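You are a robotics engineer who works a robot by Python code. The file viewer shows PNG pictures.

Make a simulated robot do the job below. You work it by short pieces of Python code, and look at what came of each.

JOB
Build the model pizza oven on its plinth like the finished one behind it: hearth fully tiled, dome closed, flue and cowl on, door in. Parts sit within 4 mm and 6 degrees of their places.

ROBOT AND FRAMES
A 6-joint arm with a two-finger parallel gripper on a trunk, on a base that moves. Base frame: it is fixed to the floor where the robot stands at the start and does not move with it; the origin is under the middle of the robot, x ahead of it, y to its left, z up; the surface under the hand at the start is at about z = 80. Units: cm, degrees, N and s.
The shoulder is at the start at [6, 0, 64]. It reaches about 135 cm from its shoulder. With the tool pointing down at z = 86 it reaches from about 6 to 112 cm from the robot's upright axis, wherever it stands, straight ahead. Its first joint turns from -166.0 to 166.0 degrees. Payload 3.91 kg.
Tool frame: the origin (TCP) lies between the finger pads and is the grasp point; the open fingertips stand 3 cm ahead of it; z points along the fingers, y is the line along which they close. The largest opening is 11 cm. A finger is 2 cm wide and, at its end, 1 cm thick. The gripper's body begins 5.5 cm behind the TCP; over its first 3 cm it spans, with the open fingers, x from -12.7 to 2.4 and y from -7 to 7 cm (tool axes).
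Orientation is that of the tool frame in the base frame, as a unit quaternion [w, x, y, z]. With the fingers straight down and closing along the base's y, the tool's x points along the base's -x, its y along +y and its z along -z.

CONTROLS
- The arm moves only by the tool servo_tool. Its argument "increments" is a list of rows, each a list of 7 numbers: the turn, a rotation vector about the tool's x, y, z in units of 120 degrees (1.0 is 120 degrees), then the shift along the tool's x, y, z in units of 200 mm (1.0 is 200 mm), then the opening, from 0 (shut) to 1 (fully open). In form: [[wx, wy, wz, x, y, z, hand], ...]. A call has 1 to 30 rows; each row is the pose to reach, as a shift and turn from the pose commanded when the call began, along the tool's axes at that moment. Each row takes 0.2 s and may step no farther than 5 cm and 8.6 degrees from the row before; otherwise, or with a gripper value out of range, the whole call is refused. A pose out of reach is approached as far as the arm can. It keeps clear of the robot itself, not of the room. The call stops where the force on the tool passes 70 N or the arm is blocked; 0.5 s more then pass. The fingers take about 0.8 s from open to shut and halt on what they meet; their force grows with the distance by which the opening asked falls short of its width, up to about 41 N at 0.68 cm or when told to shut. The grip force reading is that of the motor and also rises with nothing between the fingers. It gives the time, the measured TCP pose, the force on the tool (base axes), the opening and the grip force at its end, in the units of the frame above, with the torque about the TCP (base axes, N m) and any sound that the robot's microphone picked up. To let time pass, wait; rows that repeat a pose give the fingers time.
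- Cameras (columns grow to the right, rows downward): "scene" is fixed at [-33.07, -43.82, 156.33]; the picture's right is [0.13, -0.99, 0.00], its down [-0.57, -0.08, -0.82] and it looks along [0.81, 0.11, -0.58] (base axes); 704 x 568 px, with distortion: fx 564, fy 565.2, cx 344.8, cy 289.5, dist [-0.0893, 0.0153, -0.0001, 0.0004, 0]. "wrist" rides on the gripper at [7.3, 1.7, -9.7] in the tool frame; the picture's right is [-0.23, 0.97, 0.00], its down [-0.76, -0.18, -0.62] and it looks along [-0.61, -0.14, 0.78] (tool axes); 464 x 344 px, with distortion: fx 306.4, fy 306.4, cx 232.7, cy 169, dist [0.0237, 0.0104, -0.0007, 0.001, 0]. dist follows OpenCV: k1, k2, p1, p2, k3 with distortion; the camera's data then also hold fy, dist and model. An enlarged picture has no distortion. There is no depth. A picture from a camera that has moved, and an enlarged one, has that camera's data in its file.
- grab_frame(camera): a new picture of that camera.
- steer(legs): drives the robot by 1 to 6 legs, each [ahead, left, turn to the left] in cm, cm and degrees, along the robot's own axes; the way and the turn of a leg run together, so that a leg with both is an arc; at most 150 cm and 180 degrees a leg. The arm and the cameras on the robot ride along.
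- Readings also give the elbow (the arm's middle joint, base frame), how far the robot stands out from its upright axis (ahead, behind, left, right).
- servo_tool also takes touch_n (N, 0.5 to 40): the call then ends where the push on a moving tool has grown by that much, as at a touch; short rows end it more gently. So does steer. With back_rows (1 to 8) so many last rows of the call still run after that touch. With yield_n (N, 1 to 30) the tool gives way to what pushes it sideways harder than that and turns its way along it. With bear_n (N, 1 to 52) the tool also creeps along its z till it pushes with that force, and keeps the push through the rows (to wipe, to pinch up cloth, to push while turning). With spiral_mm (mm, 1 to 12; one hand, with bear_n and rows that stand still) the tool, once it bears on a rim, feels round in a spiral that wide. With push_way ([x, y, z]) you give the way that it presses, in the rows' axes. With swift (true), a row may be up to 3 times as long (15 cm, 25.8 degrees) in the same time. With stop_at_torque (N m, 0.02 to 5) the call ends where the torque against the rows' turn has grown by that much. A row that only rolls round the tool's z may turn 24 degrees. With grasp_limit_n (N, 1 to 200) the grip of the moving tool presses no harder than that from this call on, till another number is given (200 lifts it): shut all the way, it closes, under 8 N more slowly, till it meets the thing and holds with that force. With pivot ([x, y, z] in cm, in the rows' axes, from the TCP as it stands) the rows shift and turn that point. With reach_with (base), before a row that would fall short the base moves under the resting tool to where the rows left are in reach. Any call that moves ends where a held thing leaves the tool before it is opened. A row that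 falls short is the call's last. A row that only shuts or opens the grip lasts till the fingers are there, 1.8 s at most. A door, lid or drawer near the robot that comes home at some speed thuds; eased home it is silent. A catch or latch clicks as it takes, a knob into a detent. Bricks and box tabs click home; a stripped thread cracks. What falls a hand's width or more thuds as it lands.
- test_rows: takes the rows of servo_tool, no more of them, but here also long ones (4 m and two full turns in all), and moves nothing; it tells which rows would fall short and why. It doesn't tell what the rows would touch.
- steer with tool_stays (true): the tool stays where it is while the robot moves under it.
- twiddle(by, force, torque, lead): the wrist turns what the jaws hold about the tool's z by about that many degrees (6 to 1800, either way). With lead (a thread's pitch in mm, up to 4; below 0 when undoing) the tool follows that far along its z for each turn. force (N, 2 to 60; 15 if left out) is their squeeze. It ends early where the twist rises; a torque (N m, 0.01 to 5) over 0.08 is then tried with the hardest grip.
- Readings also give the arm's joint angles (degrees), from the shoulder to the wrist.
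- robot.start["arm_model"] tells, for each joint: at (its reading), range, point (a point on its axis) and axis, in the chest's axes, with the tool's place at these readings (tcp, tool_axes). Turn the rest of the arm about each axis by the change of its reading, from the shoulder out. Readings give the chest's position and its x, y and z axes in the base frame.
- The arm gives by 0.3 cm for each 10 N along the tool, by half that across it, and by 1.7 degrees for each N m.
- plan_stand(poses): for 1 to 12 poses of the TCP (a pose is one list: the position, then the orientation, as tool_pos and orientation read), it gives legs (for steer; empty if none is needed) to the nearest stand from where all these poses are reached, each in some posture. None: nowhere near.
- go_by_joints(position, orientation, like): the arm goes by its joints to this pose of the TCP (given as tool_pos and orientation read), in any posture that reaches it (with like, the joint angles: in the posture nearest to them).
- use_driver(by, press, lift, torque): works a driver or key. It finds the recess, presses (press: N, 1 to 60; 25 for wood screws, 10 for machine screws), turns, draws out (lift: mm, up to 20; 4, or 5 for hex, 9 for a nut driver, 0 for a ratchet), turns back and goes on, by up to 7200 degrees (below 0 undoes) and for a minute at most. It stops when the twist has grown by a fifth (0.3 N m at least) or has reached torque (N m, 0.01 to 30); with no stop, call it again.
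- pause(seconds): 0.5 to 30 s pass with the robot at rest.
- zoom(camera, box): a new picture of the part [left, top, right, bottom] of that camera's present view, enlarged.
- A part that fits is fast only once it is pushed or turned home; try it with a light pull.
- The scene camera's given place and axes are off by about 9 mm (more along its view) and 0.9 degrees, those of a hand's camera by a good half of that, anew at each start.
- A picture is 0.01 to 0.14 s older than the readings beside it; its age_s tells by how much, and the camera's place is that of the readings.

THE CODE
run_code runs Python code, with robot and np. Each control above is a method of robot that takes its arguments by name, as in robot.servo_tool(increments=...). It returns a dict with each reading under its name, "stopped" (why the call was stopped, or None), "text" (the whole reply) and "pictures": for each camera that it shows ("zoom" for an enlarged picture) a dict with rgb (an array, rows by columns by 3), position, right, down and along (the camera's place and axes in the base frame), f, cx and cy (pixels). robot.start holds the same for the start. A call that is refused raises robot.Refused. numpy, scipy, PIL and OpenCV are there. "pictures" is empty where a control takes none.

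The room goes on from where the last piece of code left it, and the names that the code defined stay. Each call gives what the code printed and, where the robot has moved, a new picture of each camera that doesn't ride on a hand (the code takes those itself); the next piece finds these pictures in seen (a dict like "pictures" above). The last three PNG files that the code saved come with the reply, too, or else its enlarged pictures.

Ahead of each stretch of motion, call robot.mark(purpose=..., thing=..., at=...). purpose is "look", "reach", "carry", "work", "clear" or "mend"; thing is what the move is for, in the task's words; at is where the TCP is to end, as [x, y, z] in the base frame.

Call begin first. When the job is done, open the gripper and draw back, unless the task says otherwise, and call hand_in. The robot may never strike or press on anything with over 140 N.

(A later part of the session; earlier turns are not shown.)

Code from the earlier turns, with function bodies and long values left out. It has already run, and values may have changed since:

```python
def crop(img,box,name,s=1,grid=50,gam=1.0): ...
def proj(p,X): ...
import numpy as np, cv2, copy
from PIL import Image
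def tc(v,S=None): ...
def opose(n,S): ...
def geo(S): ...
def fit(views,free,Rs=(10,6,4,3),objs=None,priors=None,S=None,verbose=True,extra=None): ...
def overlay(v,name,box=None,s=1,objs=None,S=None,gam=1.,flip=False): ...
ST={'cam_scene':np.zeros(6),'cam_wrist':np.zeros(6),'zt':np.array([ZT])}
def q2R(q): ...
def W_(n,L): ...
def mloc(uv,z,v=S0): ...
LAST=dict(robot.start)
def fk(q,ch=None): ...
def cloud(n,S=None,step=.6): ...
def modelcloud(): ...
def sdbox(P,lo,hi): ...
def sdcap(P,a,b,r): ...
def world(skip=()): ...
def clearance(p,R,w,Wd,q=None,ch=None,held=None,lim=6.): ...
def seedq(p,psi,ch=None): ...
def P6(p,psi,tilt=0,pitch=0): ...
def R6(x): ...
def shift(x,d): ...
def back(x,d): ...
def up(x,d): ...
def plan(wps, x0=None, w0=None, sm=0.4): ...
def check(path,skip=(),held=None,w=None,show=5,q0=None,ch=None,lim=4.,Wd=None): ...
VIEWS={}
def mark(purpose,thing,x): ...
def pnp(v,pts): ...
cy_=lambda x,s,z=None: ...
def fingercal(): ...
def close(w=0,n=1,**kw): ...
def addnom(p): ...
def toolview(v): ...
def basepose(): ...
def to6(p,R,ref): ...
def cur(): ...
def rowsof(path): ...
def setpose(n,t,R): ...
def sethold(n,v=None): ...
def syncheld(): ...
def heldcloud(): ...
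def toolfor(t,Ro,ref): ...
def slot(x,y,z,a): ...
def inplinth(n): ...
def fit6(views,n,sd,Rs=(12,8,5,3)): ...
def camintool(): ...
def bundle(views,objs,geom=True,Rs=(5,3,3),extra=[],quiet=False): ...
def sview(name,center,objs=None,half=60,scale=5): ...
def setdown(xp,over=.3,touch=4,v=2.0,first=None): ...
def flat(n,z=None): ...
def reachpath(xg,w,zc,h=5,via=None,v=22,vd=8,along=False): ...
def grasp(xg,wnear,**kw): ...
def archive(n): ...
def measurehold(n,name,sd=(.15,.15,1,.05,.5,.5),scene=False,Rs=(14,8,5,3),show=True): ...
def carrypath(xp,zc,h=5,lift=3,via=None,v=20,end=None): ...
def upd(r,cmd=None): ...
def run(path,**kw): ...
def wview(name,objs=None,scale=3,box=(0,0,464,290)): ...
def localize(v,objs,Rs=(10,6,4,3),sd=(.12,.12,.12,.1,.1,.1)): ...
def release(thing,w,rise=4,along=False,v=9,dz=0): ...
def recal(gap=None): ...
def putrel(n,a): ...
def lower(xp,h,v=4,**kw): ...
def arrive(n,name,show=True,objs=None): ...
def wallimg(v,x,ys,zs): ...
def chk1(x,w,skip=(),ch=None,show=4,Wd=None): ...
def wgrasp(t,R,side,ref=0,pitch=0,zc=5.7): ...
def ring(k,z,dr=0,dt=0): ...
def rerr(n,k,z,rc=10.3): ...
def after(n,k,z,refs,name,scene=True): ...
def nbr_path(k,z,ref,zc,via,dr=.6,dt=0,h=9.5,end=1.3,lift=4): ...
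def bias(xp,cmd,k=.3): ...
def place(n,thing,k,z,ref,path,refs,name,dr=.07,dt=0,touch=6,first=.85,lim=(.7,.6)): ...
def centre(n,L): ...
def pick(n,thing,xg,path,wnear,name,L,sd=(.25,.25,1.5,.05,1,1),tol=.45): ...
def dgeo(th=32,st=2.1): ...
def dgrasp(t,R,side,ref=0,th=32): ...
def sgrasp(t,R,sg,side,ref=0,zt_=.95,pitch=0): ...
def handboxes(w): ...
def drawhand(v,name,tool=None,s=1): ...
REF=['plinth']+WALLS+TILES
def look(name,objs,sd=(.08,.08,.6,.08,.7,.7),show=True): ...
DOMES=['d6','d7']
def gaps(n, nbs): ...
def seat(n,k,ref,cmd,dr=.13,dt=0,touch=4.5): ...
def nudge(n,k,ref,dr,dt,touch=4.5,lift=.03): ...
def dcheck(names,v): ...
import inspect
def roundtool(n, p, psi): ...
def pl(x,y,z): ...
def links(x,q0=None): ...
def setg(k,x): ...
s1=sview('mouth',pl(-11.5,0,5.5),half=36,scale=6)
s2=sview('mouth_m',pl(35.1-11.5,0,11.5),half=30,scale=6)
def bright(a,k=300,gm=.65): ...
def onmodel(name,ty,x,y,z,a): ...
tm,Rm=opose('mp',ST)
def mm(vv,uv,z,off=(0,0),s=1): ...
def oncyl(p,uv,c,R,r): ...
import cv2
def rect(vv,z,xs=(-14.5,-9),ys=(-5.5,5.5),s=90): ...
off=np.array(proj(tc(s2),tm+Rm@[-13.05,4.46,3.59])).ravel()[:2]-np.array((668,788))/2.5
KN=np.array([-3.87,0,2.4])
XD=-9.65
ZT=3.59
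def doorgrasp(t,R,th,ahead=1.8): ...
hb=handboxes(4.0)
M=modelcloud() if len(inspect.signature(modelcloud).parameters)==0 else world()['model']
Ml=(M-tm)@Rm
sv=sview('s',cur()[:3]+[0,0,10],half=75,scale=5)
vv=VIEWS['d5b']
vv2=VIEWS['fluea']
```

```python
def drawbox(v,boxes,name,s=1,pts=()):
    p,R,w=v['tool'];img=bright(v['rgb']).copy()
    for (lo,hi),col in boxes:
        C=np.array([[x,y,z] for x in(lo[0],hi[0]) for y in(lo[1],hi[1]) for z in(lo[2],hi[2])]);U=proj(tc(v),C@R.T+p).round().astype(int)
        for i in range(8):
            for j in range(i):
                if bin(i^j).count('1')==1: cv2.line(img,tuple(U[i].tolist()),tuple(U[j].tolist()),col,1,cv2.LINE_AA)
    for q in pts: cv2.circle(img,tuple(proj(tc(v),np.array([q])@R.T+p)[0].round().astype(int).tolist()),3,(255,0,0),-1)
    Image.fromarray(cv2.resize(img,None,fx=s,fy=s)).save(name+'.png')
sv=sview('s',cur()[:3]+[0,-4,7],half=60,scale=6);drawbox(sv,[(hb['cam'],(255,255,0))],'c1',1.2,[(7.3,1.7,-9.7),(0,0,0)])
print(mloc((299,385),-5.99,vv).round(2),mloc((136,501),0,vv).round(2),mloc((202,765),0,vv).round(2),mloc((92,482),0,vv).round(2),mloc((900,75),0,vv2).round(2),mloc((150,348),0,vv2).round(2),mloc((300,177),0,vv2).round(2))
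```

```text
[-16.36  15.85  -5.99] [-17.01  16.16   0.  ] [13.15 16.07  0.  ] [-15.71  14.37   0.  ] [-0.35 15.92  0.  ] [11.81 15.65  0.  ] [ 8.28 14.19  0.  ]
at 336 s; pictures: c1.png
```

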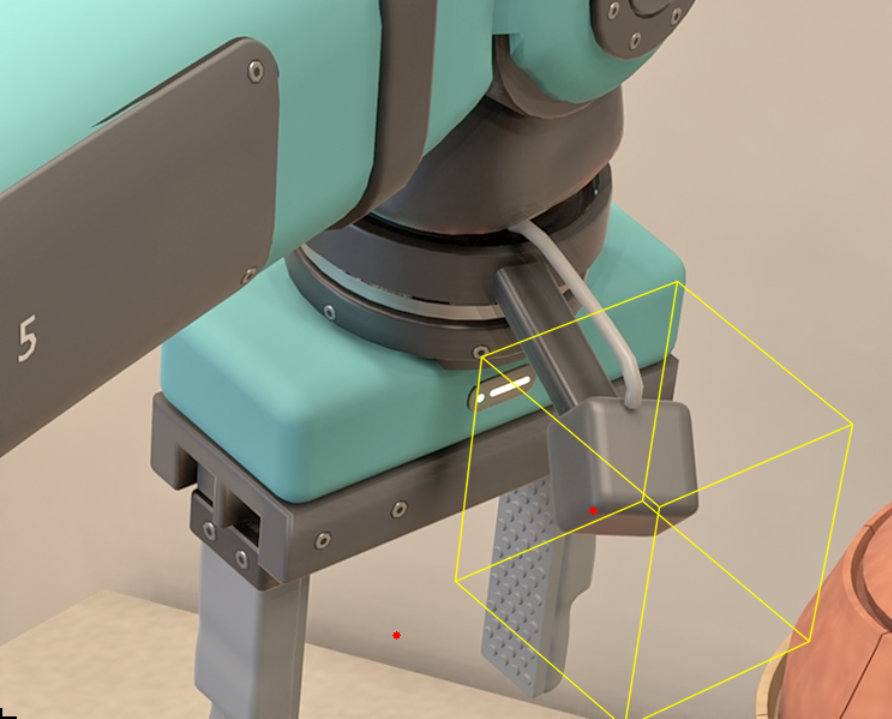

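```python
_hb0=globals().get('_hb0',handboxes)
def handboxes(w):
    h=dict(_hb0(w));h['cam']=((5.8,-.2,-13.3),(10.4,4.0,-8.5));return h
_mc0=globals().get('_mc0',modelcloud)
def modelcloud(*a,**k):
    M=_mc0(*a,**k);L=(M-tm)@Rm;m=(L[:,2]>.05)&(L[:,2]<2.1);L[m,1]=np.clip(L[m,1],-14.6,14.6);return L@Rm.T+tm
Mw=(world()['model']-tm)@Rm;print(Mw[(Mw[:,2]>.1)&(Mw[:,2]<2.1)].max(0))
def doorgrasp(t,R,th,ahead=1.8,roll=0,dz=0):
    yaw=np.degrees(np.arctan2(R[1,0],R[0,0]));return back(P6(t+R@(KN+[0,0,dz]),yaw,roll,-th),ahead)
print(R6(P6([0,0,0],0,15,-30)).round(2))
for th,roll in ((22,0),(24,0),(26,0),(28,0),(26,12),(26,-12)):
    print(th,roll,'pick',end=' ');check(np.array([np.r_[doorgrasp(*opose('door',ST),th,2.0,roll),3.6]]),skip=('door',),w=3.6,show=6,lim=6)
    print(th,roll,'place',end=' ');check(np.array([np.r_[doorgrasp(*slot(XD,0,ZT,0),th,2.0,roll),3.0]]),skip=('door','trect','plinth'),w=3.0,show=8,lim=6)
```

```text
[14.6 14.6  2. ]
[[-0.87  0.    0.5 ]
 [-0.13  0.97 -0.22]
 [-0.48 -0.26 -0.84]]
22 0 pick rows 1 ikerr 0.0 jmargin [160.  94.  63. 141.  49.  92.] | f+/table 1.1@0, f-/table 1.1@0, cam/model 2.78@0, fore/cowl 3.1@0, F+/table 3.1@0, F-/table 3.1@0
22 0 place rows 1 ikerr 0.0 jmargin [160.  50.   9. 153.  59. 142.] | f-/arch -0.05@0, f+/arch -0.05@0, over/d7 0.59@0, F-/arch 0.65@0, F+/arch 0.69@0, over/cap 0.7@0, over/d4 0.94@0, over/d2 0.98@0
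24 0 pick rows 1 ikerr 0.0 jmargin [161.  94.  62. 139.  49.  91.] | f+/table 1.08@0, f-/table 1.08@0, cam/model 2.28@0, fore/cowl 2.75@0, F+/table 3.05@0, F-/table 3.05@0
24 0 place rows 1 ikerr 0.0 jmargin [159.  49.   8. 151.  60. 141.] | f-/arch -0.08@0, f+/arch -0.08@0, F-/arch 0.71@0, F+/arch 0.75@0, over/d7 0.85@0, over/cap 0.98@0, over/d4 1.23@0, over/d2 1.27@0
26 0 pick rows 1 ikerr 0.0 jmargin [161.  94.  62. 137.  50.  89.] | f+/table 1.06@0, f-/table 1.06@0, cam/model 1.8@0, fore/cowl 2.39@0, F+/table 3.0@0, F-/table 3.0@0
26 0 place rows 1 ikerr 0.0 jmargin [158.  49.   8. 150.  62. 139.] | f-/arch -0.05@0, f+/arch -0.05@0, F-/arch 0.76@0, F+/arch 0.8@0, over/d7 1.12@0, over/cap 1.27@0, over/d4 1.52@0, over/d2 1.57@0
28 0 pick rows 1 ikerr 0.0 jmargin [162.  94.  61. 134.  50.  87.] | f+/table 1.05@0, f-/table 1.05@0, cam/model 1.36@0, fore/cowl 2.04@0, brk/model 2.73@0, F+/table 2.94@0
28 0 place rows 1 ikerr 0.0 jmargin [157.  48.   7. 148.  63. 137.] | f-/arch -0.02@0, f+/arch -0.02@0, F-/arch 0.81@0, F+/arch 0.84@0, over/d7 1.39@0, over/cap 1.56@0, over/d4 1.83@0, over/d2 1.87@0
26 12 pick rows 1 ikerr 0.0 jmargin [160.  98.  56. 137.  63.  84.] | f+/table 0.5@0, cam/model 1.21@0, f-/table 1.47@0, F+/table 2.28@0, fore/cowl 2.6@0, brk/model 3.1@0
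26 12 place rows 1 ikerr 0.0 jmargin [150.  51.   8. 136.  54. 129.] | f-/arch -0.02@0, f+/arch 0.04@0, F-/arch 0.69@0, F+/arch 0.78@0, over/d7 0.95@0, over/d2 0.96@0, over/cap 1.11@0, F-/d7 2.16@0
26 -12 pick rows 1 ikerr 0.0 jmargin [162.  90.  68. 135.  37.  94.] | f-/table 0.5@0, f+/table 1.47@0, fore/cowl 1.69@0, cam/model 2.13@0, F-/table 2.28@0, brk/model 3.08@0
26 -12 place rows 1 ikerr 0.0 jmargin [160.  47.   6. 160.  67. 154.] | f+/arch -0.0@0, f-/arch 0.02@0, F+/arch 0.71@0, F-/arch 0.76@0, over/d7 0.95@0, over/d4 0.96@0, over/cap 1.12@0, F+/d7 2.16@0
at 336 s; pictures: none, as the robot has not moved
```

```python
sv=sview('s',np.array([25,-8,122.]),half=150,scale=2.5)
q=np.array(LAST['joint angles'],float);o=fk(q);P=o[2];ax=o[3][4];print(P[3].round(1),P[4].round(1),P[5].round(1))
img=bright(sv['rgb']).copy();p=tc(sv)
for t in np.arange(-14,38,4):
    c=P[4]+ax*t;u=np.cross(ax,[0,0,1]);u/=np.linalg.norm(u);w_=np.cross(ax,u)
    C=np.array([c+5.8*(np.cos(a)*u+np.sin(a)*w_) for a in np.linspace(0,2*np.pi,40)])
    cv2.polylines(img,[proj(p,C).round().astype(np.int32)],True,(255,255,0),1,cv2.LINE_AA)
Image.fromarray(img).resize((int(img.shape[1]*1.3),int(img.shape[0]*1.3))).save('c1.png')
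KN=np.array([-4.05,0,2.4])
xg=doorgrasp(*opose('door',ST),26,2.0);qq,Pq=links(xg);o=fk(qq);print(qq.round(0),Pq[3].round(1),Pq[4].round(1),Pq[5].round(1))
cw=W_('cowl',(0,0,3.2));print(cw,(cw-Pq[4])@o[3][4])
```

```text
[ -5.1   3.6 122.3] [ 10.8  -1.7 129. ] [ 45.9 -13.4 133.6]
[ -3.  24.   0.  85.  27.  65. -83.] [ 34.    1.3 116.3] [ 52.    2.1 114.9] [ 87.1   3.8 102.7]
[ 51.08  -5.78 108.32] 0.9366672894390451
at 336 s; pictures: c1.png
```

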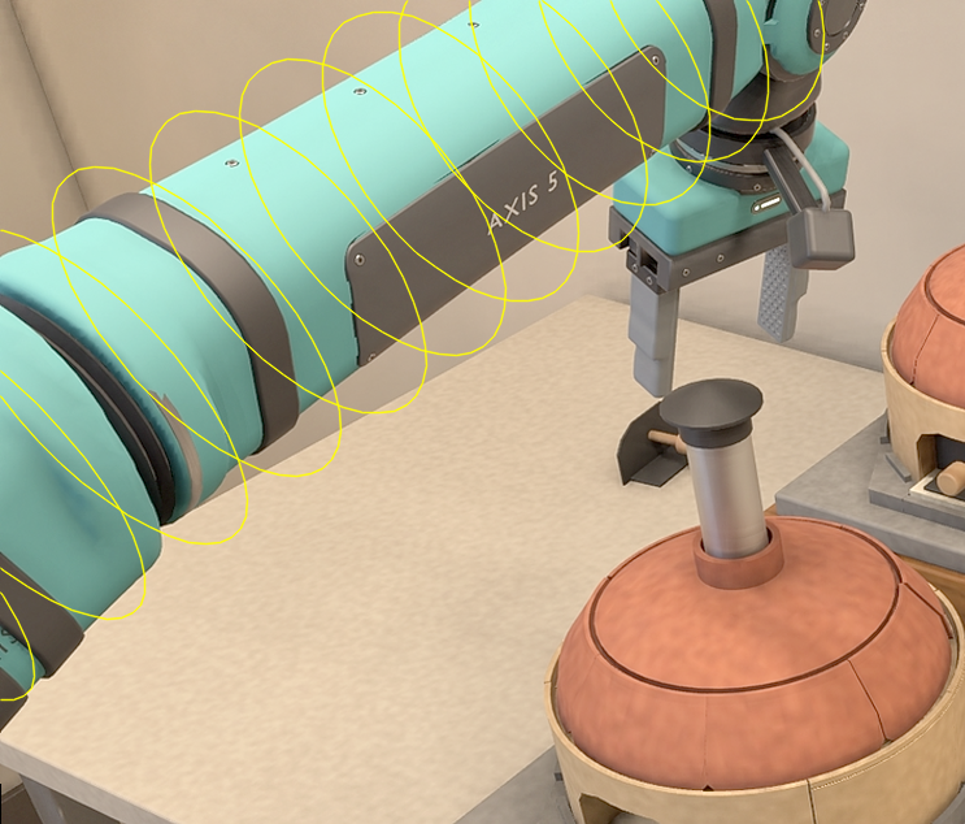

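```python
n='door';x0=cur();xg=doorgrasp(*opose('door',ST),26,2.0);print(xg)
path=plan([(P6([53,-2,116.5],60,0,-21),6.4,14),(P6([72,15,112],69,0,-24),4.6,22),(P6([86,16.5,97],75,0,-26),4.0,22),(P6(xg[:3]+[0,.5,5.5],*xg[3:]),3.8,14),(up(xg,2.2),3.8,9),(xg,3.8,6)]);print(len(path))
check(path,show=10,lim=6)
```

```text
[ 89.38  12.5   84.24  75.36   0.   -26.  ]
22
rows 22 ikerr 0.01 jmargin [147.  69.  49. 137.  23.  89.] | f+/door 1.0@19, f-/door 1.03@19, f+/table 1.06@21, f-/table 1.06@21, F-/door 1.21@21, F+/door 1.21@21, cam/model 1.68@21, fore/cowl 2.33@21, brk/model 2.98@19, F+/table 3.0@21
at 336 s; pictures: none, as the robot has not moved
```

```python
mark('reach','door',xg);r=run(path,grasp_limit_n=200)
v=wview('doora');e0=ST['o_door'].copy()
fit([v],[('o_door',[0,1,2])],Rs=(24,16,10,6,3),objs=['door']);print(e0,ST['o_door'],cur()-xg)
overlay(v,'c2',[200,100,1200,800],1.1,gam=.6)
```

```text
t 340.4 at [ 89.5   12.52  84.21  75.23  -0.07 -25.93] err [ 0.12  0.03 -0.03 -0.13 -0.07  0.07] F [0.0, -0.4, -0.7] Tq [-0.03, 0.01, 0.0] w 3.88 g 0.2
n 25 med|r| 0.86 inl 0.68
[90.63 17.26 75.36  0.  ] [90.5  17.27 74.5   0.  ] [ 0.12  0.03 -0.03 -0.13 -0.07  0.07]
at 340 s; pictures: scene, c2.png
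```

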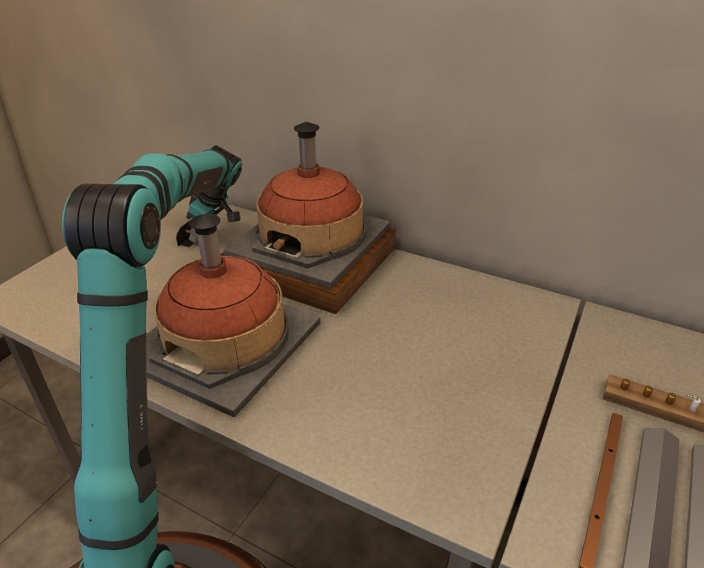

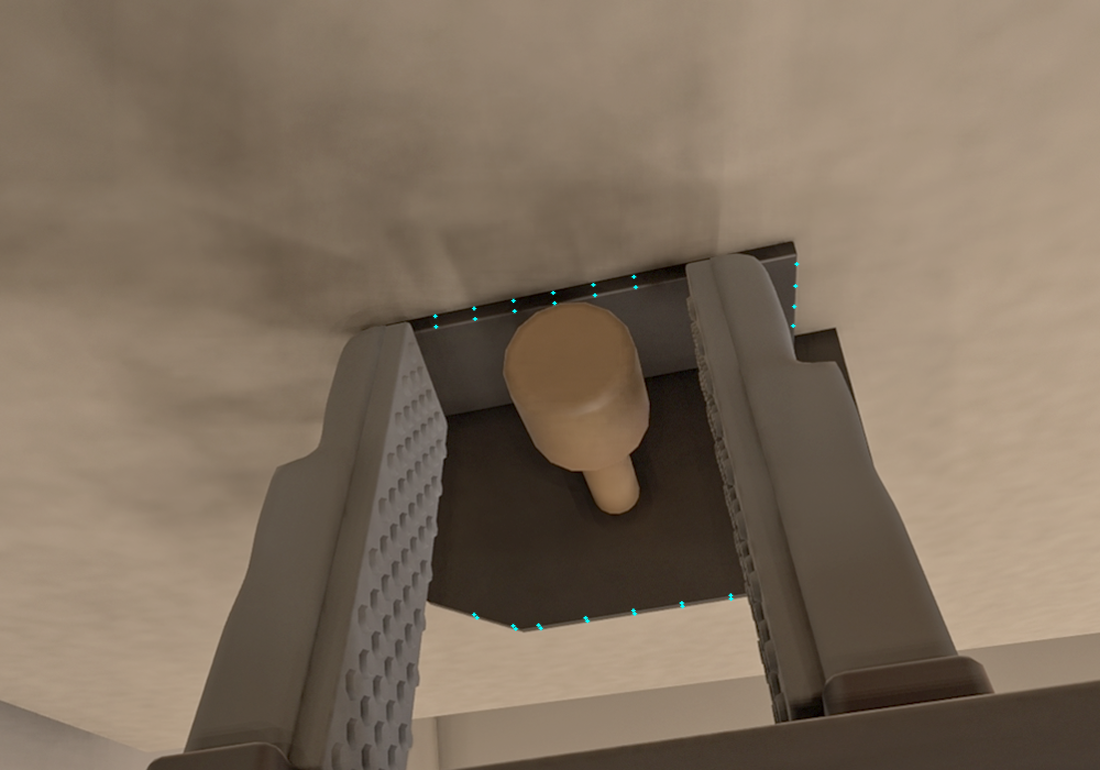

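```python
def knobover(v,name,box=(550,300,1050,700),s=2.2,n='door'):
    img=bright(v['rgb'],340,.6).copy();img=cv2.resize(img[box[1]:box[3],box[0]:box[2]],None,fx=s,fy=s,interpolation=cv2.INTER_CUBIC);p=tc(v);g=geo(ST)
    def pts(L): 
        for u in proj(p,np.array([W_(n,l) for l in L])): cv2.circle(img,tuple((((u-box[:2])+.5)*s-.5).round().astype(int).tolist()),2,(0,255,255),-1)
    A=np.linspace(0,2*np.pi,24,endpoint=False)
    for x,r in((-4.72,.9),(-3.0,.9),(0,.45)): pts([(x,r*np.cos(a),2.4+r*np.sin(a)) for a in A])
    pts([(0,y,z) for y,z in((4.33,0),(-4.33,0),(4.33,2.77),(-4.33,2.77),(3.49,3.79),(-3.49,3.79),(1.92,4.51),(-1.92,4.51))])
    pts([(x,y,z) for x in(-2.93,) for y in(-3.51,3.51) for z in(0,.2)]+[(0,y,.2) for y in np.linspace(-3.5,3.5,15)])
    Image.fromarray(img).save(name+'.png')
knobover(v,'c1');print((W_('door',KN)-cur()[:3])@R6(cur()))
```

```text
[0.06 0.29 1.94]
at 340 s; pictures: c1.png
```

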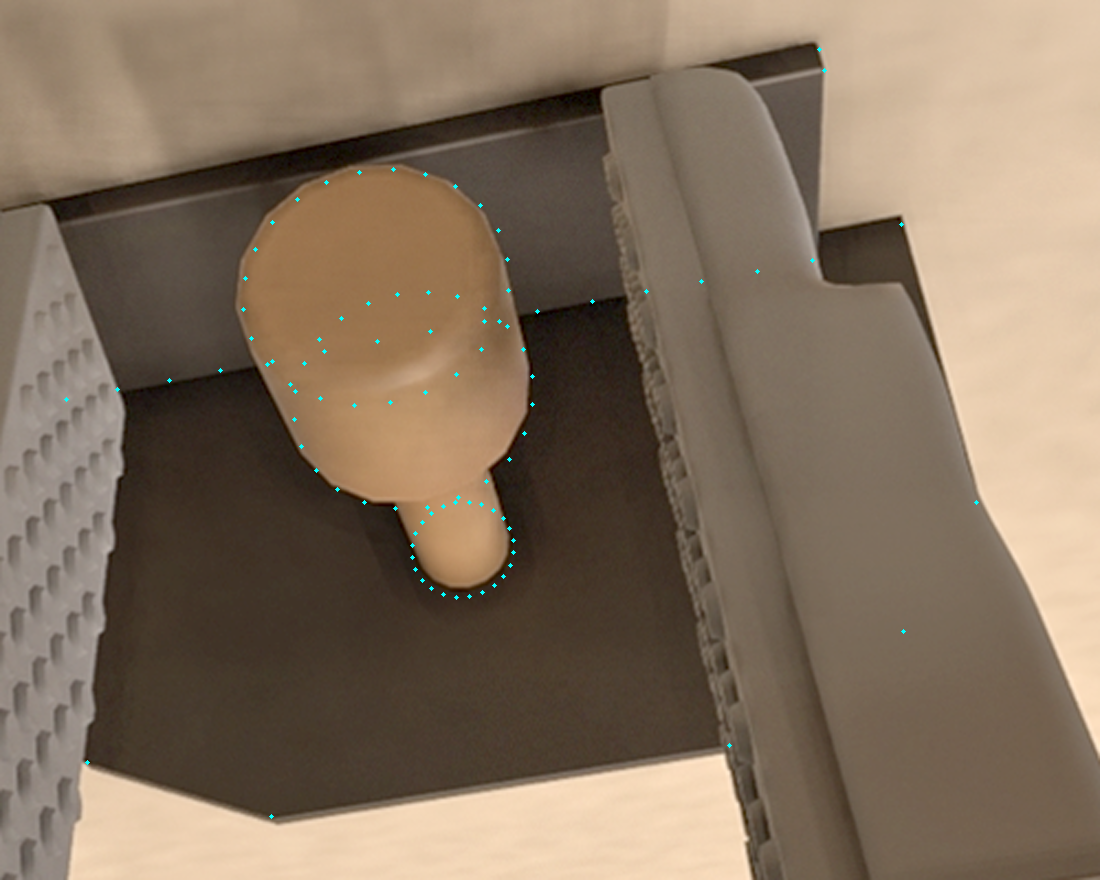

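```python
archive('door');xg=doorgrasp(*opose('door',ST),26,2.0);print(xg)
r=grasp(xg,2.6)
centre('door',KN)
v=measurehold('door','doorb',sd=(.2,.2,1.5,.08,1.0,1.0),Rs=(16,10,6,4,3),show=False)
print(ST['o_door']);overlay(v,'c2',[200,100,1200,800],1.1,gam=.6);knobover(v,'c1',(400,250,1050,720),1.7)
```

```text
[ 89.18  12.52  84.24  74.5    0.   -26.  ]
t 342.1 at [ 89.18  12.47  84.18  74.7    0.21 -26.08] err [-0.01 -0.05 -0.06  0.2   0.21 -0.08] F [0.3, -0.4, 1.6] Tq [0.04, -0.05, -0.01] w 1.65 g 41.1 mean force: [0.27, -0.01, 0.58]
n 36 med|r| 0.43 inl 0.75
door moved [-0.07 -0.1   0.15  0.02 -0.11  0.01] sd [0.02 0.08 0.73 0.03 0.58 0.81]
held [-2.56  0.03  5.84] [ 0.09  0.07 26.09]
[90.44 17.17 74.65  0.02 -0.11  0.01]
at 342 s; pictures: scene, c2.png, c1.png
```

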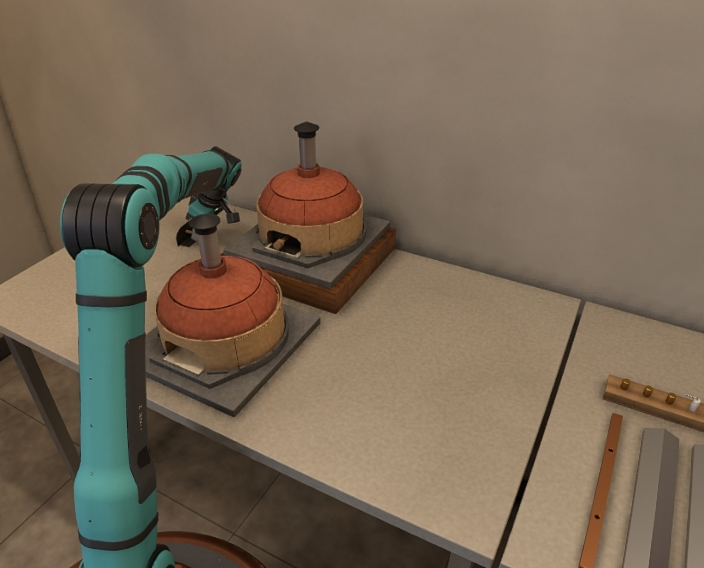

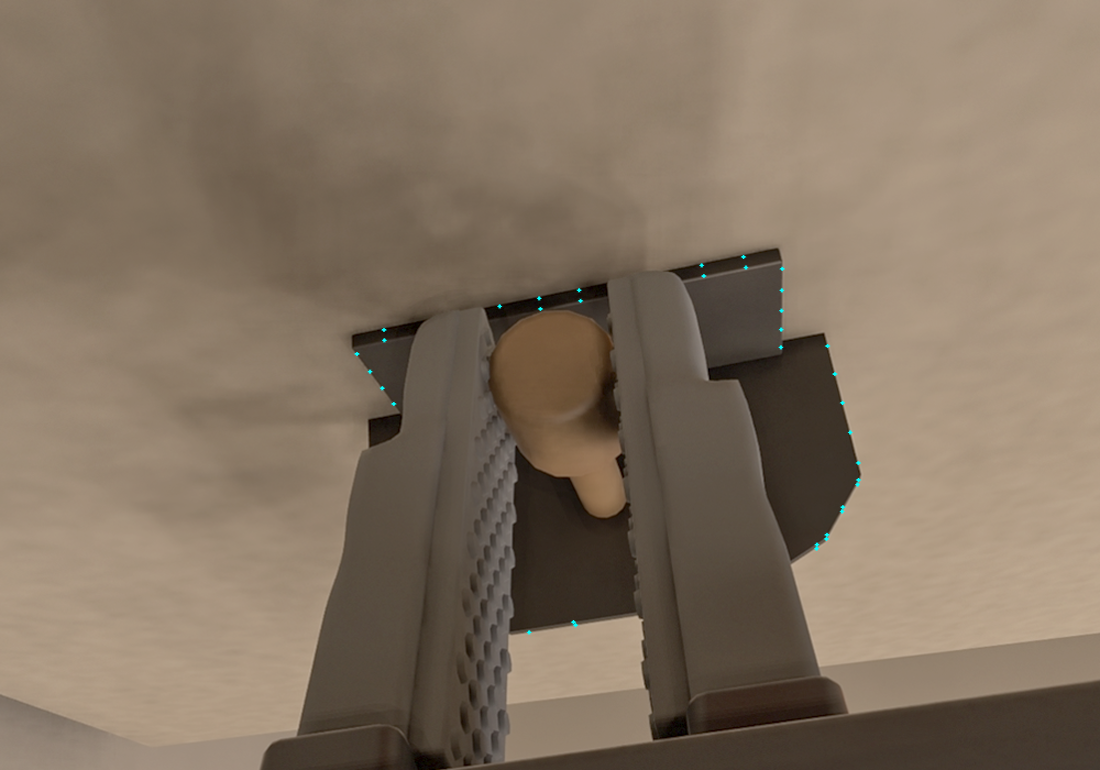

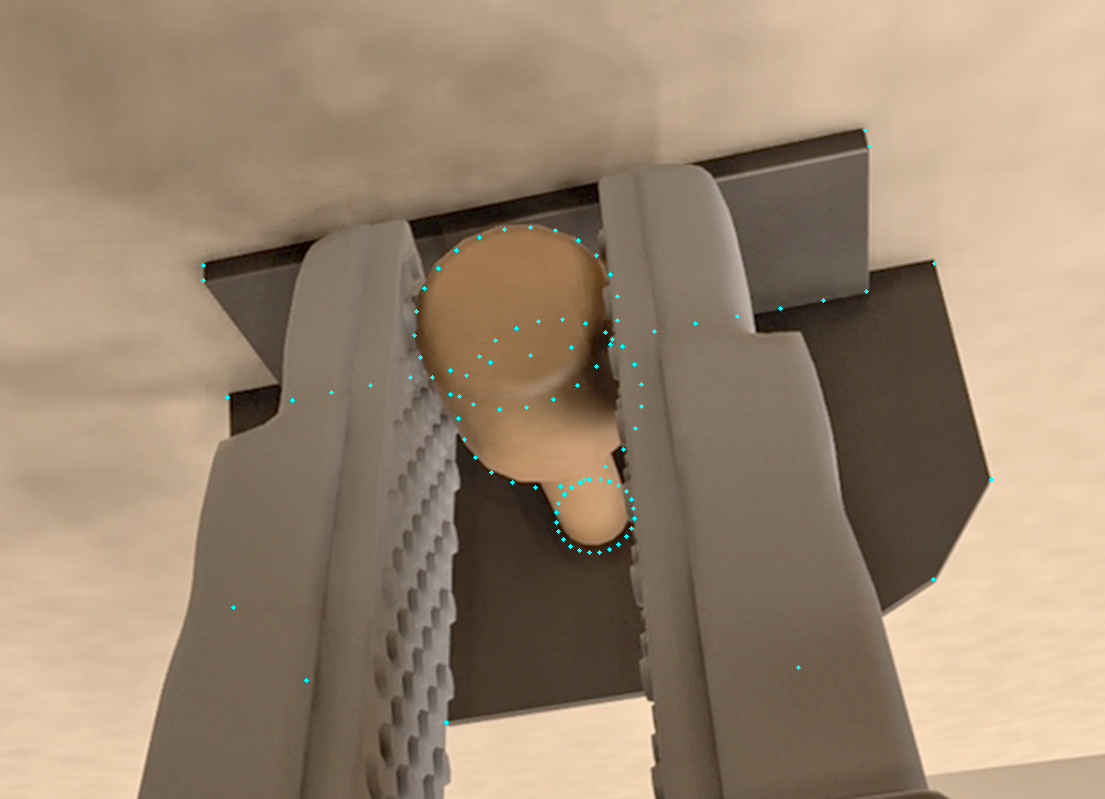

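```python
YD=-.03
def dtool(x,y,z): return toolfor(*slot(x,y,z,0),-20.7)
xp=dtool(XD,YD,ZT);xh=dtool(XD-3.7,YD,ZT+.35);x0=cur();print(xp,xh)
path=plan([(up(x0,3.5),0,9),(P6([84,19,93],68,0,-26),0,18),(P6([66,25.5,95],42,0,-26),0,22),(P6([45,21,93.5],8,0,-26),0,22),(P6([35.5,10.5,91],-14,0,-26),0,18),(dtool(XD-5.6,2.2,ZT+1.6),0,11),(dtool(XD-4.6,YD,ZT+.6),0,7),(xh,0,5)]);print(len(path))
check(path,skip=('door',),held=heldcloud(),w=1.7,show=14,lim=6)
for part in (path[:30],path[-1:]):
    print(robot.test_rows(increments=[[float(a) for a in row] for row in rowsof(part)])['text'])
print(robot.test_rows(increments=[[float(a) for a in row] for row in rowsof(np.vstack([path[::2],path[-1:],[np.r_[xp,0]]]))])['text'])
```

```text
[ 37.67  -0.76  87.75 -20.68   0.1  -26.09] [ 34.21   0.55  88.1  -20.68   0.1  -26.09]
27
rows 27 ikerr 0.0 jmargin [131.  43.   6. 137.  48.  89.] | held/trect 0.37@26, held/plinth 0.72@26, held/arch 0.73@26, f+/table 1.44@0, f-/table 1.45@0, cam/model 1.94@0, held/d7 2.19@26, fore/cowl 2.5@0, brk/model 2.95@0, over/d7 3.06@26, over/cap 3.21@26, F+/table 3.37@0, F-/table 3.38@0, f-/plinth 3.42@26
every row is in reach
every row is in reach
every row is in reach
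at 342 s; pictures: scene
```

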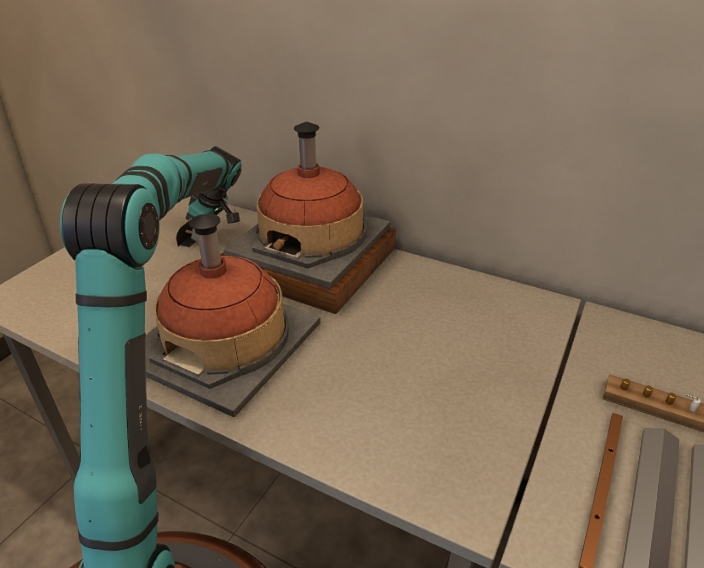

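```python
qq=None
for x in path[12::2].tolist()+[np.r_[xp,0].tolist()]:
    qq,P=links(np.array(x[:6]),qq);print(qq.round(0),P[3].round(0),P[4].round(0),P[5].round(0))
print(LAST['stands out'],robot.start['stands out'])
E=[]
for nm,vv in VIEWS.items():
    p_,R_=vv['tool'][:2];wr=p_-20.5*R_[:,2];E.append((round(float(np.hypot(wr[0]-6,wr[1])),1),round(float(wr[2])),nm))
print(sorted(E)[:6])
print(sorted([(round(float(vv['along'][0]),2),nm) for nm,vv in VIEWS.items()])[:8])
```

```text
[-26. -13.   0. 119.  -1.  49.   2.] [ -2.  -4. 123.] [ 14.   4. 123.] [ 47.  19. 113.]
[-32. -21.   0. 125. -12.  52.  26.] [ -8.  -9. 121.] [  7.   1. 121.] [ 38.  20. 112.]
[-33. -27.   0. 130. -17.  56.  41.] [-13. -13. 119.] [  2.  -3. 119.] [ 32.  17. 111.]
[-32. -34.   0. 135. -20.  61.  50.] [-18. -15. 116.] [ -3.  -6. 117.] [ 28.  14. 110.]
[-27. -38.   0. 138. -20.  62.  51.] [-23. -15. 114.] [ -7.  -7. 115.] [ 26.  10. 109.]
[-20. -40.   0. 140. -19.  61.  46.] [-26. -12. 112.] [-10.  -6. 114.] [ 25.   7. 108.]
[-13. -41.   0. 141. -17.  59.  40.] [-28.  -8. 112.] [-11.  -4. 113.] [ 25.   4. 107.]
[-11. -40.   0. 141. -16.  57.  38.] [-28.  -7. 112.] [-10.  -3. 114.] [ 26.   4. 107.]
[ -6. -36.   0. 140. -14.  53.  33.] [-25.  -3. 115.] [ -7.  -1. 115.] [ 29.   2. 106.]
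[96.5, 30.5, 30.5, 30.5] [69.6, 30.5, 30.5, 30.5]
[(30.0, 114, 'd7c'), (30.2, 118, 'd7e'), (30.3, 113, 'd7d'), (32.6, 103, 'd1a'), (32.7, 103, 'd1b'), (32.8, 110, 'w5c')]
[(-0.38, 'w1a'), (-0.38, 'w1b'), (-0.33, 'w3b'), (-0.32, 'w3a'), (-0.27, 'V1'), (-0.27, 'V2'), (-0.27, 'd1a'), (-0.27, 'd1b')]
at 342 s; pictures: none, as the robot has not moved
```

```python
T=np.array([[-38,-10,0],[-45,-15,0],[-60,-15,0],[-38,-10,50],[-38,-10,80],[-36,-8,112.],[-38,-50,0],[-60,-60,0]])
hits=[]
for nm,vv in VIEWS.items():
    try: p=tc(vv)
    except Exception: continue
    dep=(T-p['position'])@p['along'];uv=proj(p,T);H,W=vv['rgb'].shape[:2]
    ok=(dep>5)&(uv[:,0]>0)&(uv[:,0]<W)&(uv[:,1]>0)&(uv[:,1]<H*.92)
    if ok.any(): hits.append((int(ok.sum()),nm,ok.astype(int).tolist()))
hits.sort(reverse=True);print(hits[:12])
ims=[]
for _,nm,_2 in hits[:4]:
    vv=VIEWS[nm];img=bright(vv['rgb']).copy();p=tc(vv)
    for t_,u in zip(T,proj(p,T)):
        if (t_-p['position'])@p['along']>5 and np.abs(u).max()<3000: cv2.circle(img,tuple(u.round().astype(int).tolist()),7,(0,255,255),-1);cv2.putText(img,str(t_.astype(int)),tuple((u+8).round().astype(int).tolist()),0,.7,(0,255,255),2)
    cv2.putText(img,nm,(20,40),0,1.2,(255,255,255),2);ims.append(cv2.resize(img,(800,506)))
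while len(ims)<4: ims.append(np.zeros((506,800,3),np.uint8))
Image.fromarray(np.vstack([np.hstack(ims[:2]),np.hstack(ims[2:4])])).save('c1.png')
```

```text
[(5, 'w1b', [1, 1, 1, 0, 0, 0, 1, 1]), (5, 'w1a', [1, 1, 1, 0, 0, 0, 1, 1]), (1, 'd1b', [0, 0, 0, 0, 0, 0, 1, 0])]
at 342 s; pictures: c1.png
```

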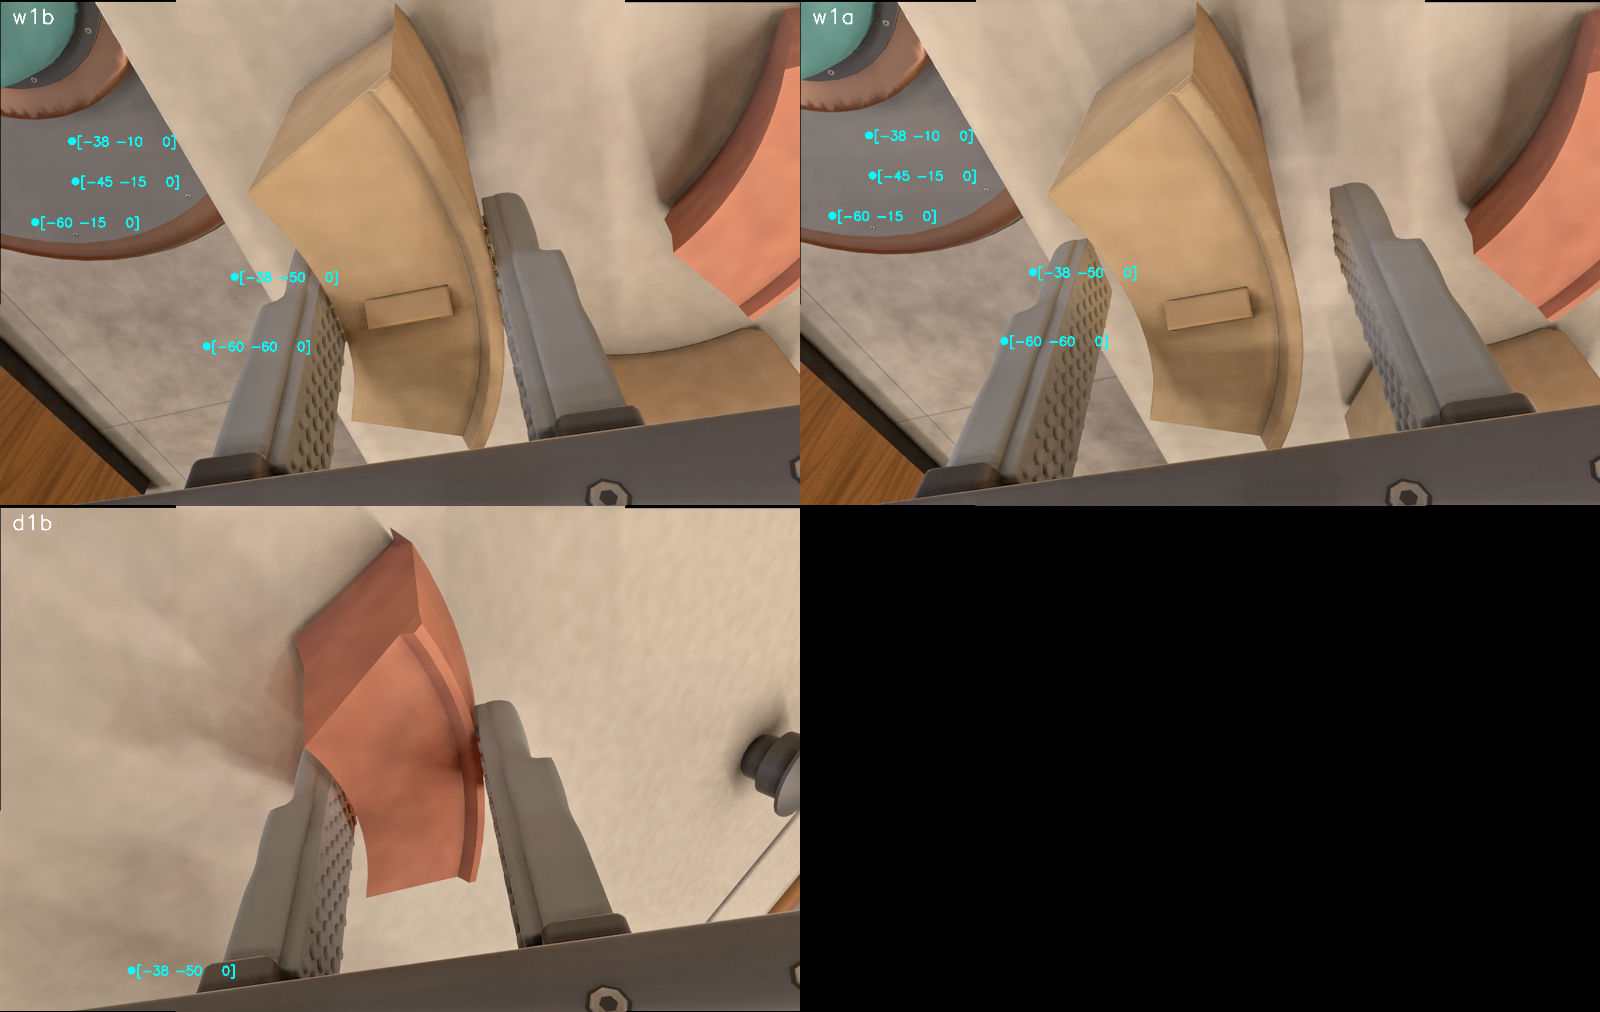

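```python
xh=dtool(XD-3.9,YD,ZT+.5)
path=plan([(up(x0,3.5),0,9),(P6([84,19,93],68,0,-26),0,18),(P6([66,25.5,95],42,0,-26),0,22),(P6([45,21,93.5],8,0,-26),0,22),(P6([35.5,10.5,91],-14,0,-26),0,18),(dtool(XD-5.6,2.2,ZT+1.7),0,11),(dtool(XD-4.8,YD,ZT+.8),0,7),(xh,0,5)])
mark('carry','door',xp);r=run(path);cmd=path[-1]
v=look('doorc',REF+DOMES,sd=(.1,.1,1.0,.1,1.5,1.5),show=False);print(inplinth('door'))
overlay(v,'c1',[0,0,1400,900],.9,gam=.7)
sv=sview('s',pl(-13,0,6),half=45,scale=6);overlay(sv,'c2',None,1.5,gam=.7)
```

```text
t 348.6 at [ 33.94   0.61  88.38 -20.58   0.19 -25.95] err [-0.08 -0.01  0.12  0.09  0.09  0.14] F [0.2, 0.9, -1.2] Tq [0.0, 0.04, -0.02] w 1.65 g 41.0
n 115 med|r| 0.27 inl 0.9
view shift [-0.   -0.04 -0.02  0.03 -0.01  0.09] sd [0.08 0.09 0.07 0.03 0.03 0.04]
n 35 med|r| 0.49 inl 0.83
door moved [-0.01  0.01 -0.03 -0.01 -0.04  0.07] sd [0.07 0.03 0.68 0.04 0.63 0.99]
held [-2.54  0.03  5.84] [ 0.09  0.01 26.16]
[-13.61  -0.06   4.3    0.04  -0.12   0.17]
at 349 s; pictures: scene, c1.png, c2.png
```

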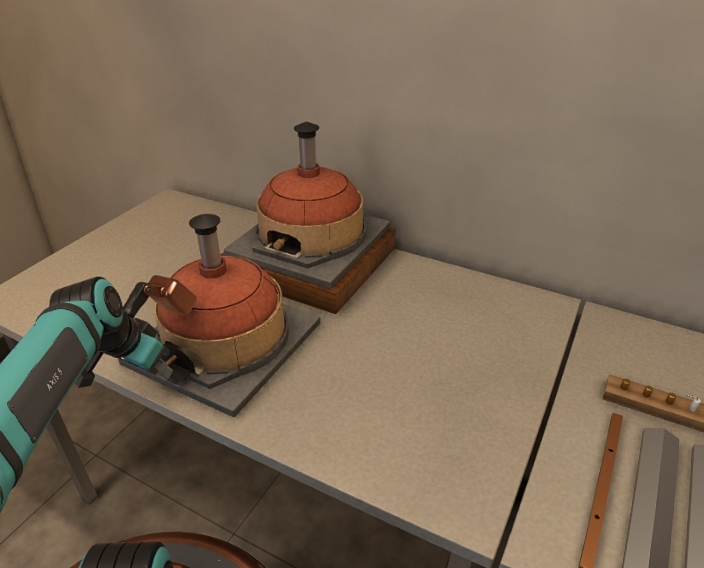

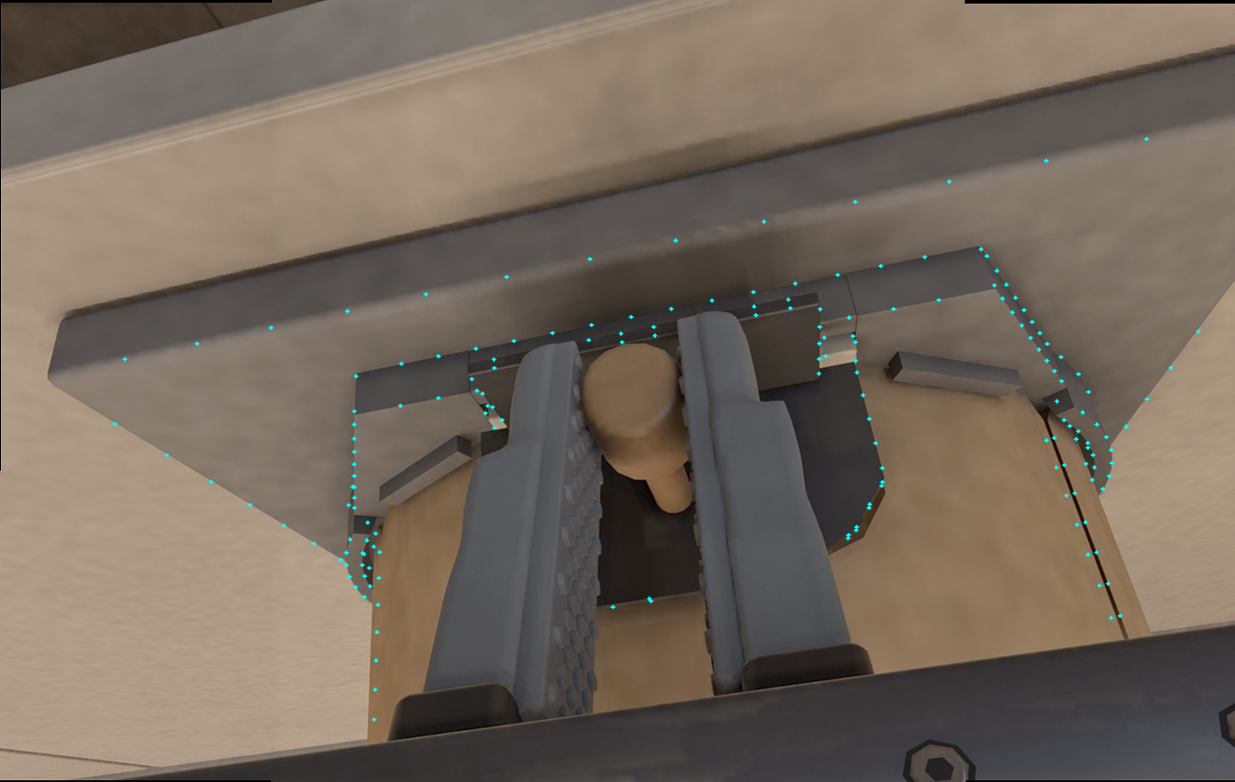

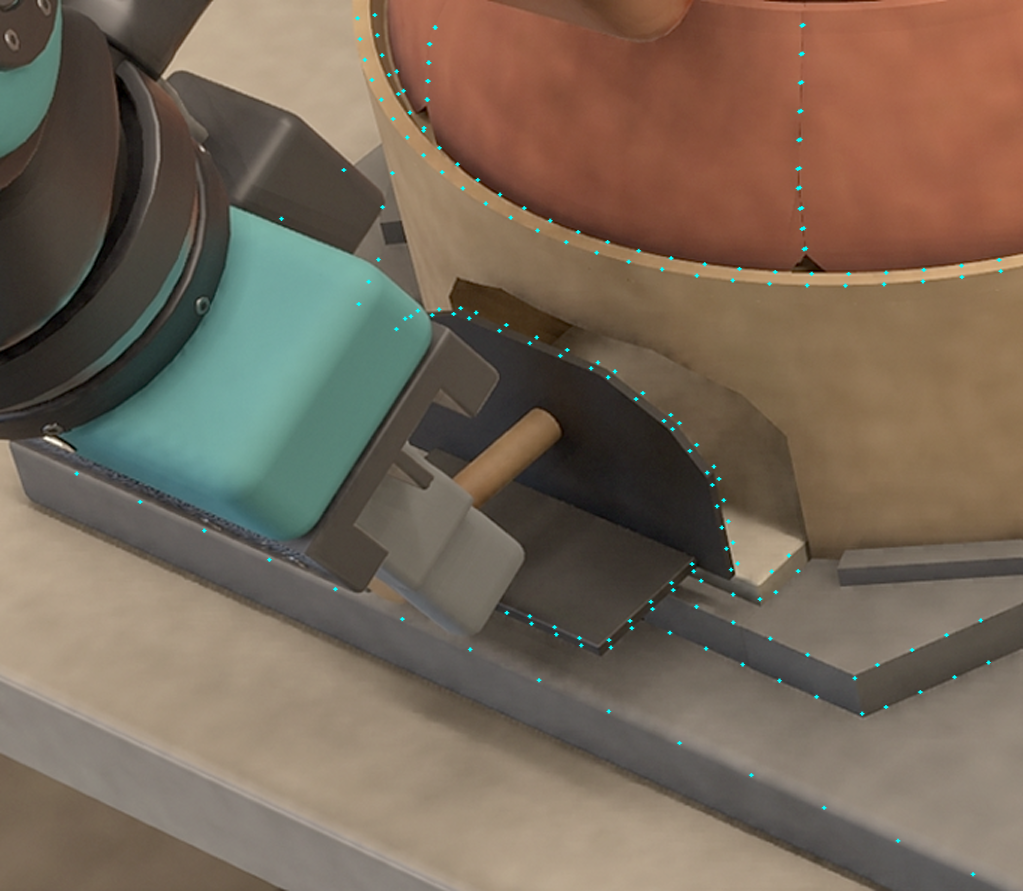

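```python
def mouth(sv_):
    img=bright(sv_['rgb']).copy();s=3;img=cv2.resize(img,None,fx=s,fy=s,interpolation=cv2.INTER_CUBIC);p=tc(sv_)
    out=[(4.6,3.22),(4.6,6.6),(3.8,7.65),(2.05,8.4),(-2.05,8.4),(-3.8,7.65),(-4.6,6.6),(-4.6,3.22)]
    for y,z in out:
        u=proj(p,np.array([W_('arch',(np.sqrt(12.49**2-y*y),y,z-3.22))]))[0];cv2.circle(img,tuple(((u+.5)*s-.5).round().astype(int).tolist()),3,(0,255,255),-1)
    return img
Image.fromarray(mouth(s1)).save('c1.png')
e=ST['o_door'].copy();S2=dict(ST);S2['o_door']=e.copy()
fit([sv],[('o_door',[1,3])],Rs=(6,4,3),objs=['door'],priors={'o_door':(e.copy(),np.array([.1,.2,1,.2,1,1]))},S=S2);print((S2['o_door']-e).round(2))
kk=[('o_'+n,[1,3]) for n in ['trect','plinth']]
for n in ['plinth','arch']:
    S2=dict(ST);e=ST['o_'+n].copy();S2['o_'+n]=e.copy();fit([sv],[('o_'+n,[1,3])],Rs=(6,4,3),objs=[n],S=S2);print(n,(S2['o_'+n]-e).round(2))
```

```text
n 54 med|r| 0.17 inl 0.96
[ 0.    0.08  0.   -0.05  0.    0.  ]
n 42 med|r| 0.33 inl 0.9
plinth [ 0.    0.01  0.   -0.02]
n 57 med|r| 0.08 inl 0.96
arch [0.   0.1  0.   0.01]
at 349 s; pictures: none, as the robot has not moved
```

```python
im=mouth(s1);print(im.shape);H,W=im.shape[:2];Image.fromarray(im[int(H*.2):int(H*.85),int(W*.25):int(W*.9)]).save('m1.png')
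```

```text
(1779, 2196, 3)
at 349 s; pictures: m1.png
```

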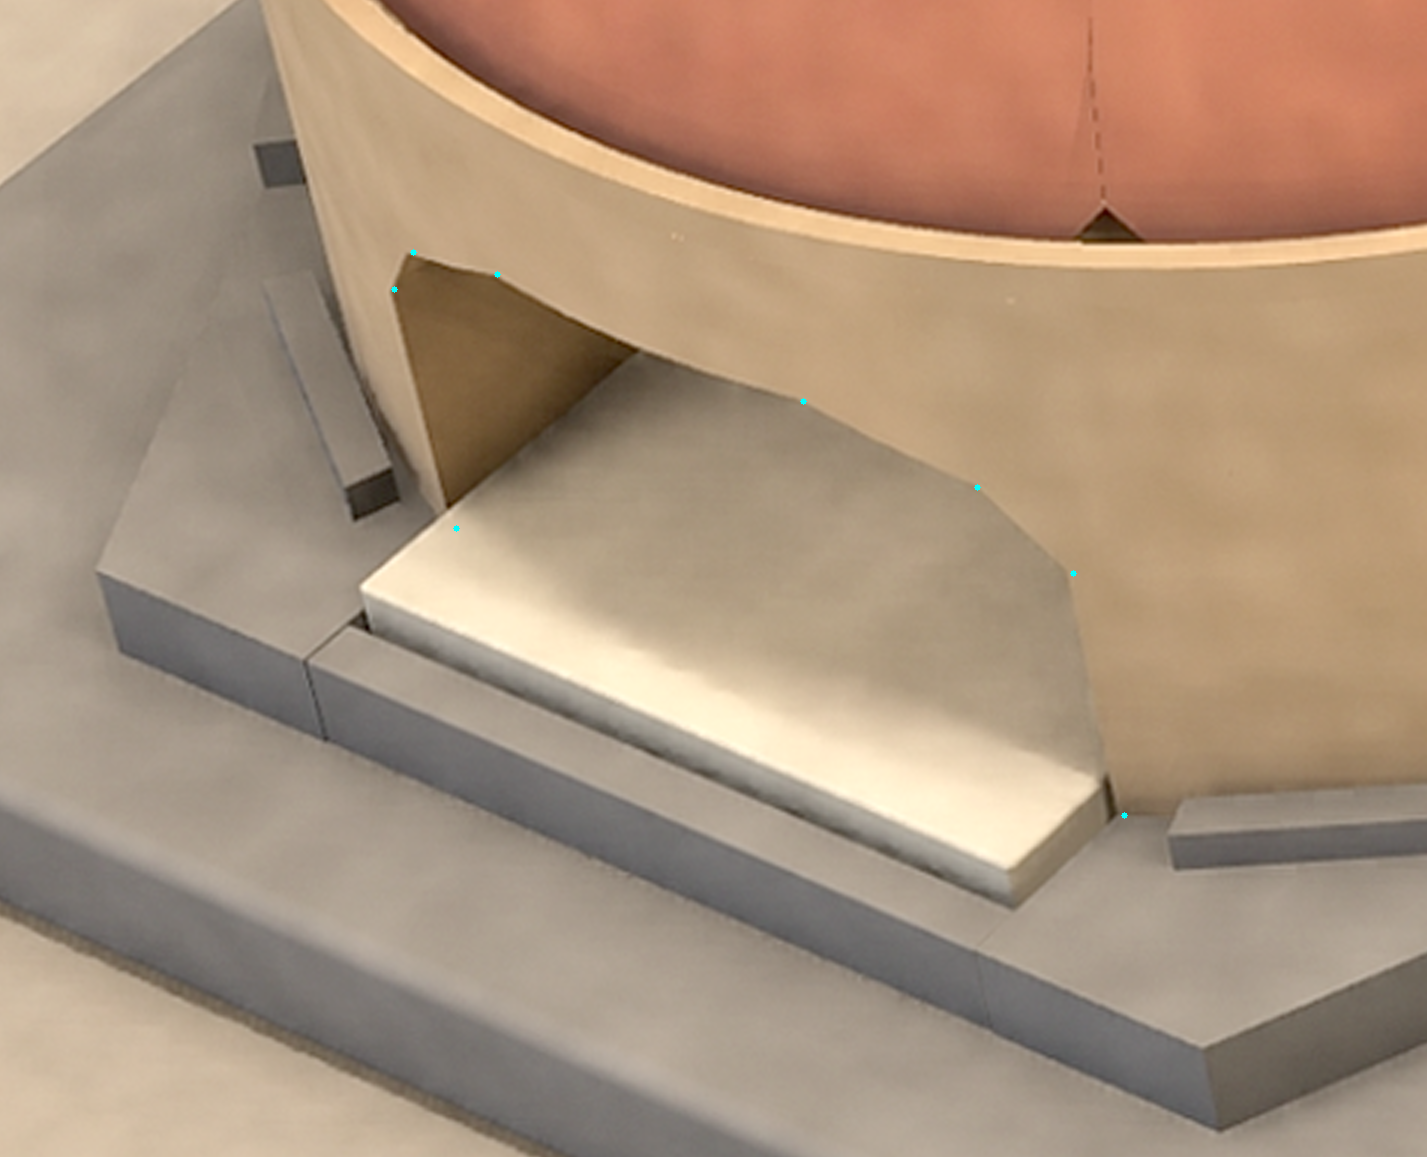

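```python
YD=-.04
path=plan([(dtool(-13.1,YD,ZT+.25),0,2.2),(dtool(-12.65,YD,ZT+.06),0,2.2),(dtool(XD-.3,YD,ZT+.05),0,2.4),(dtool(XD,YD,ZT+.03),0,1.6),(dtool(XD,YD,ZT-.4),0,1.4)],sm=.15)
print(len(path));check(path,skip=('door','arch','trect'),w=1.7,show=5)
r=run(path,touch_n=3)
v=look('doord',REF+DOMES,sd=(.1,.1,1.0,.1,1.5,1.5),show=False) if False else None
syncheld();v=wview('doord');localize(v,REF+DOMES);syncheld();print(inplinth('door'))
overlay(v,'c1',[200,100,1372,869],1.0,gam=.7);knobover(v,'c3',(400,250,1050,720),1.5)
sv=sview('s',pl(-12,0,6),half=45,scale=6);overlay(sv,'c2',None,1.4,gam=.7)
```

```text
12
rows 12 ikerr 0.0 jmargin [153.  44.   6. 148.  57. 134.] | over/d7 0.76@11, over/cap 0.92@11, f+/plinth 1.04@11, f-/plinth 1.05@11, over/d4 1.17@11
STOPPED stopped in row 10: the force on the tool changed by as much as was asked; the commanded po
t 351.2 at [ 37.05  -0.56  87.7  -20.65   0.11 -26.18] err [-0.62  0.21  0.34 -0.    0.06 -0.03] F [-0.2, -0.7, -0.7] Tq [-0.01, 0.06, 0.02] w 1.65 g 41.5
n 136 med|r| 0.53 inl 0.86
view shift [-0.05 -0.04 -0.02  0.02 -0.06  0.11] sd [0.08 0.09 0.06 0.02 0.03 0.03]
[-10.25  -0.13   3.66  -0.03  -0.09  -0.08]
at 351 s; pictures: scene, c1.png, c3.png, c2.png
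```

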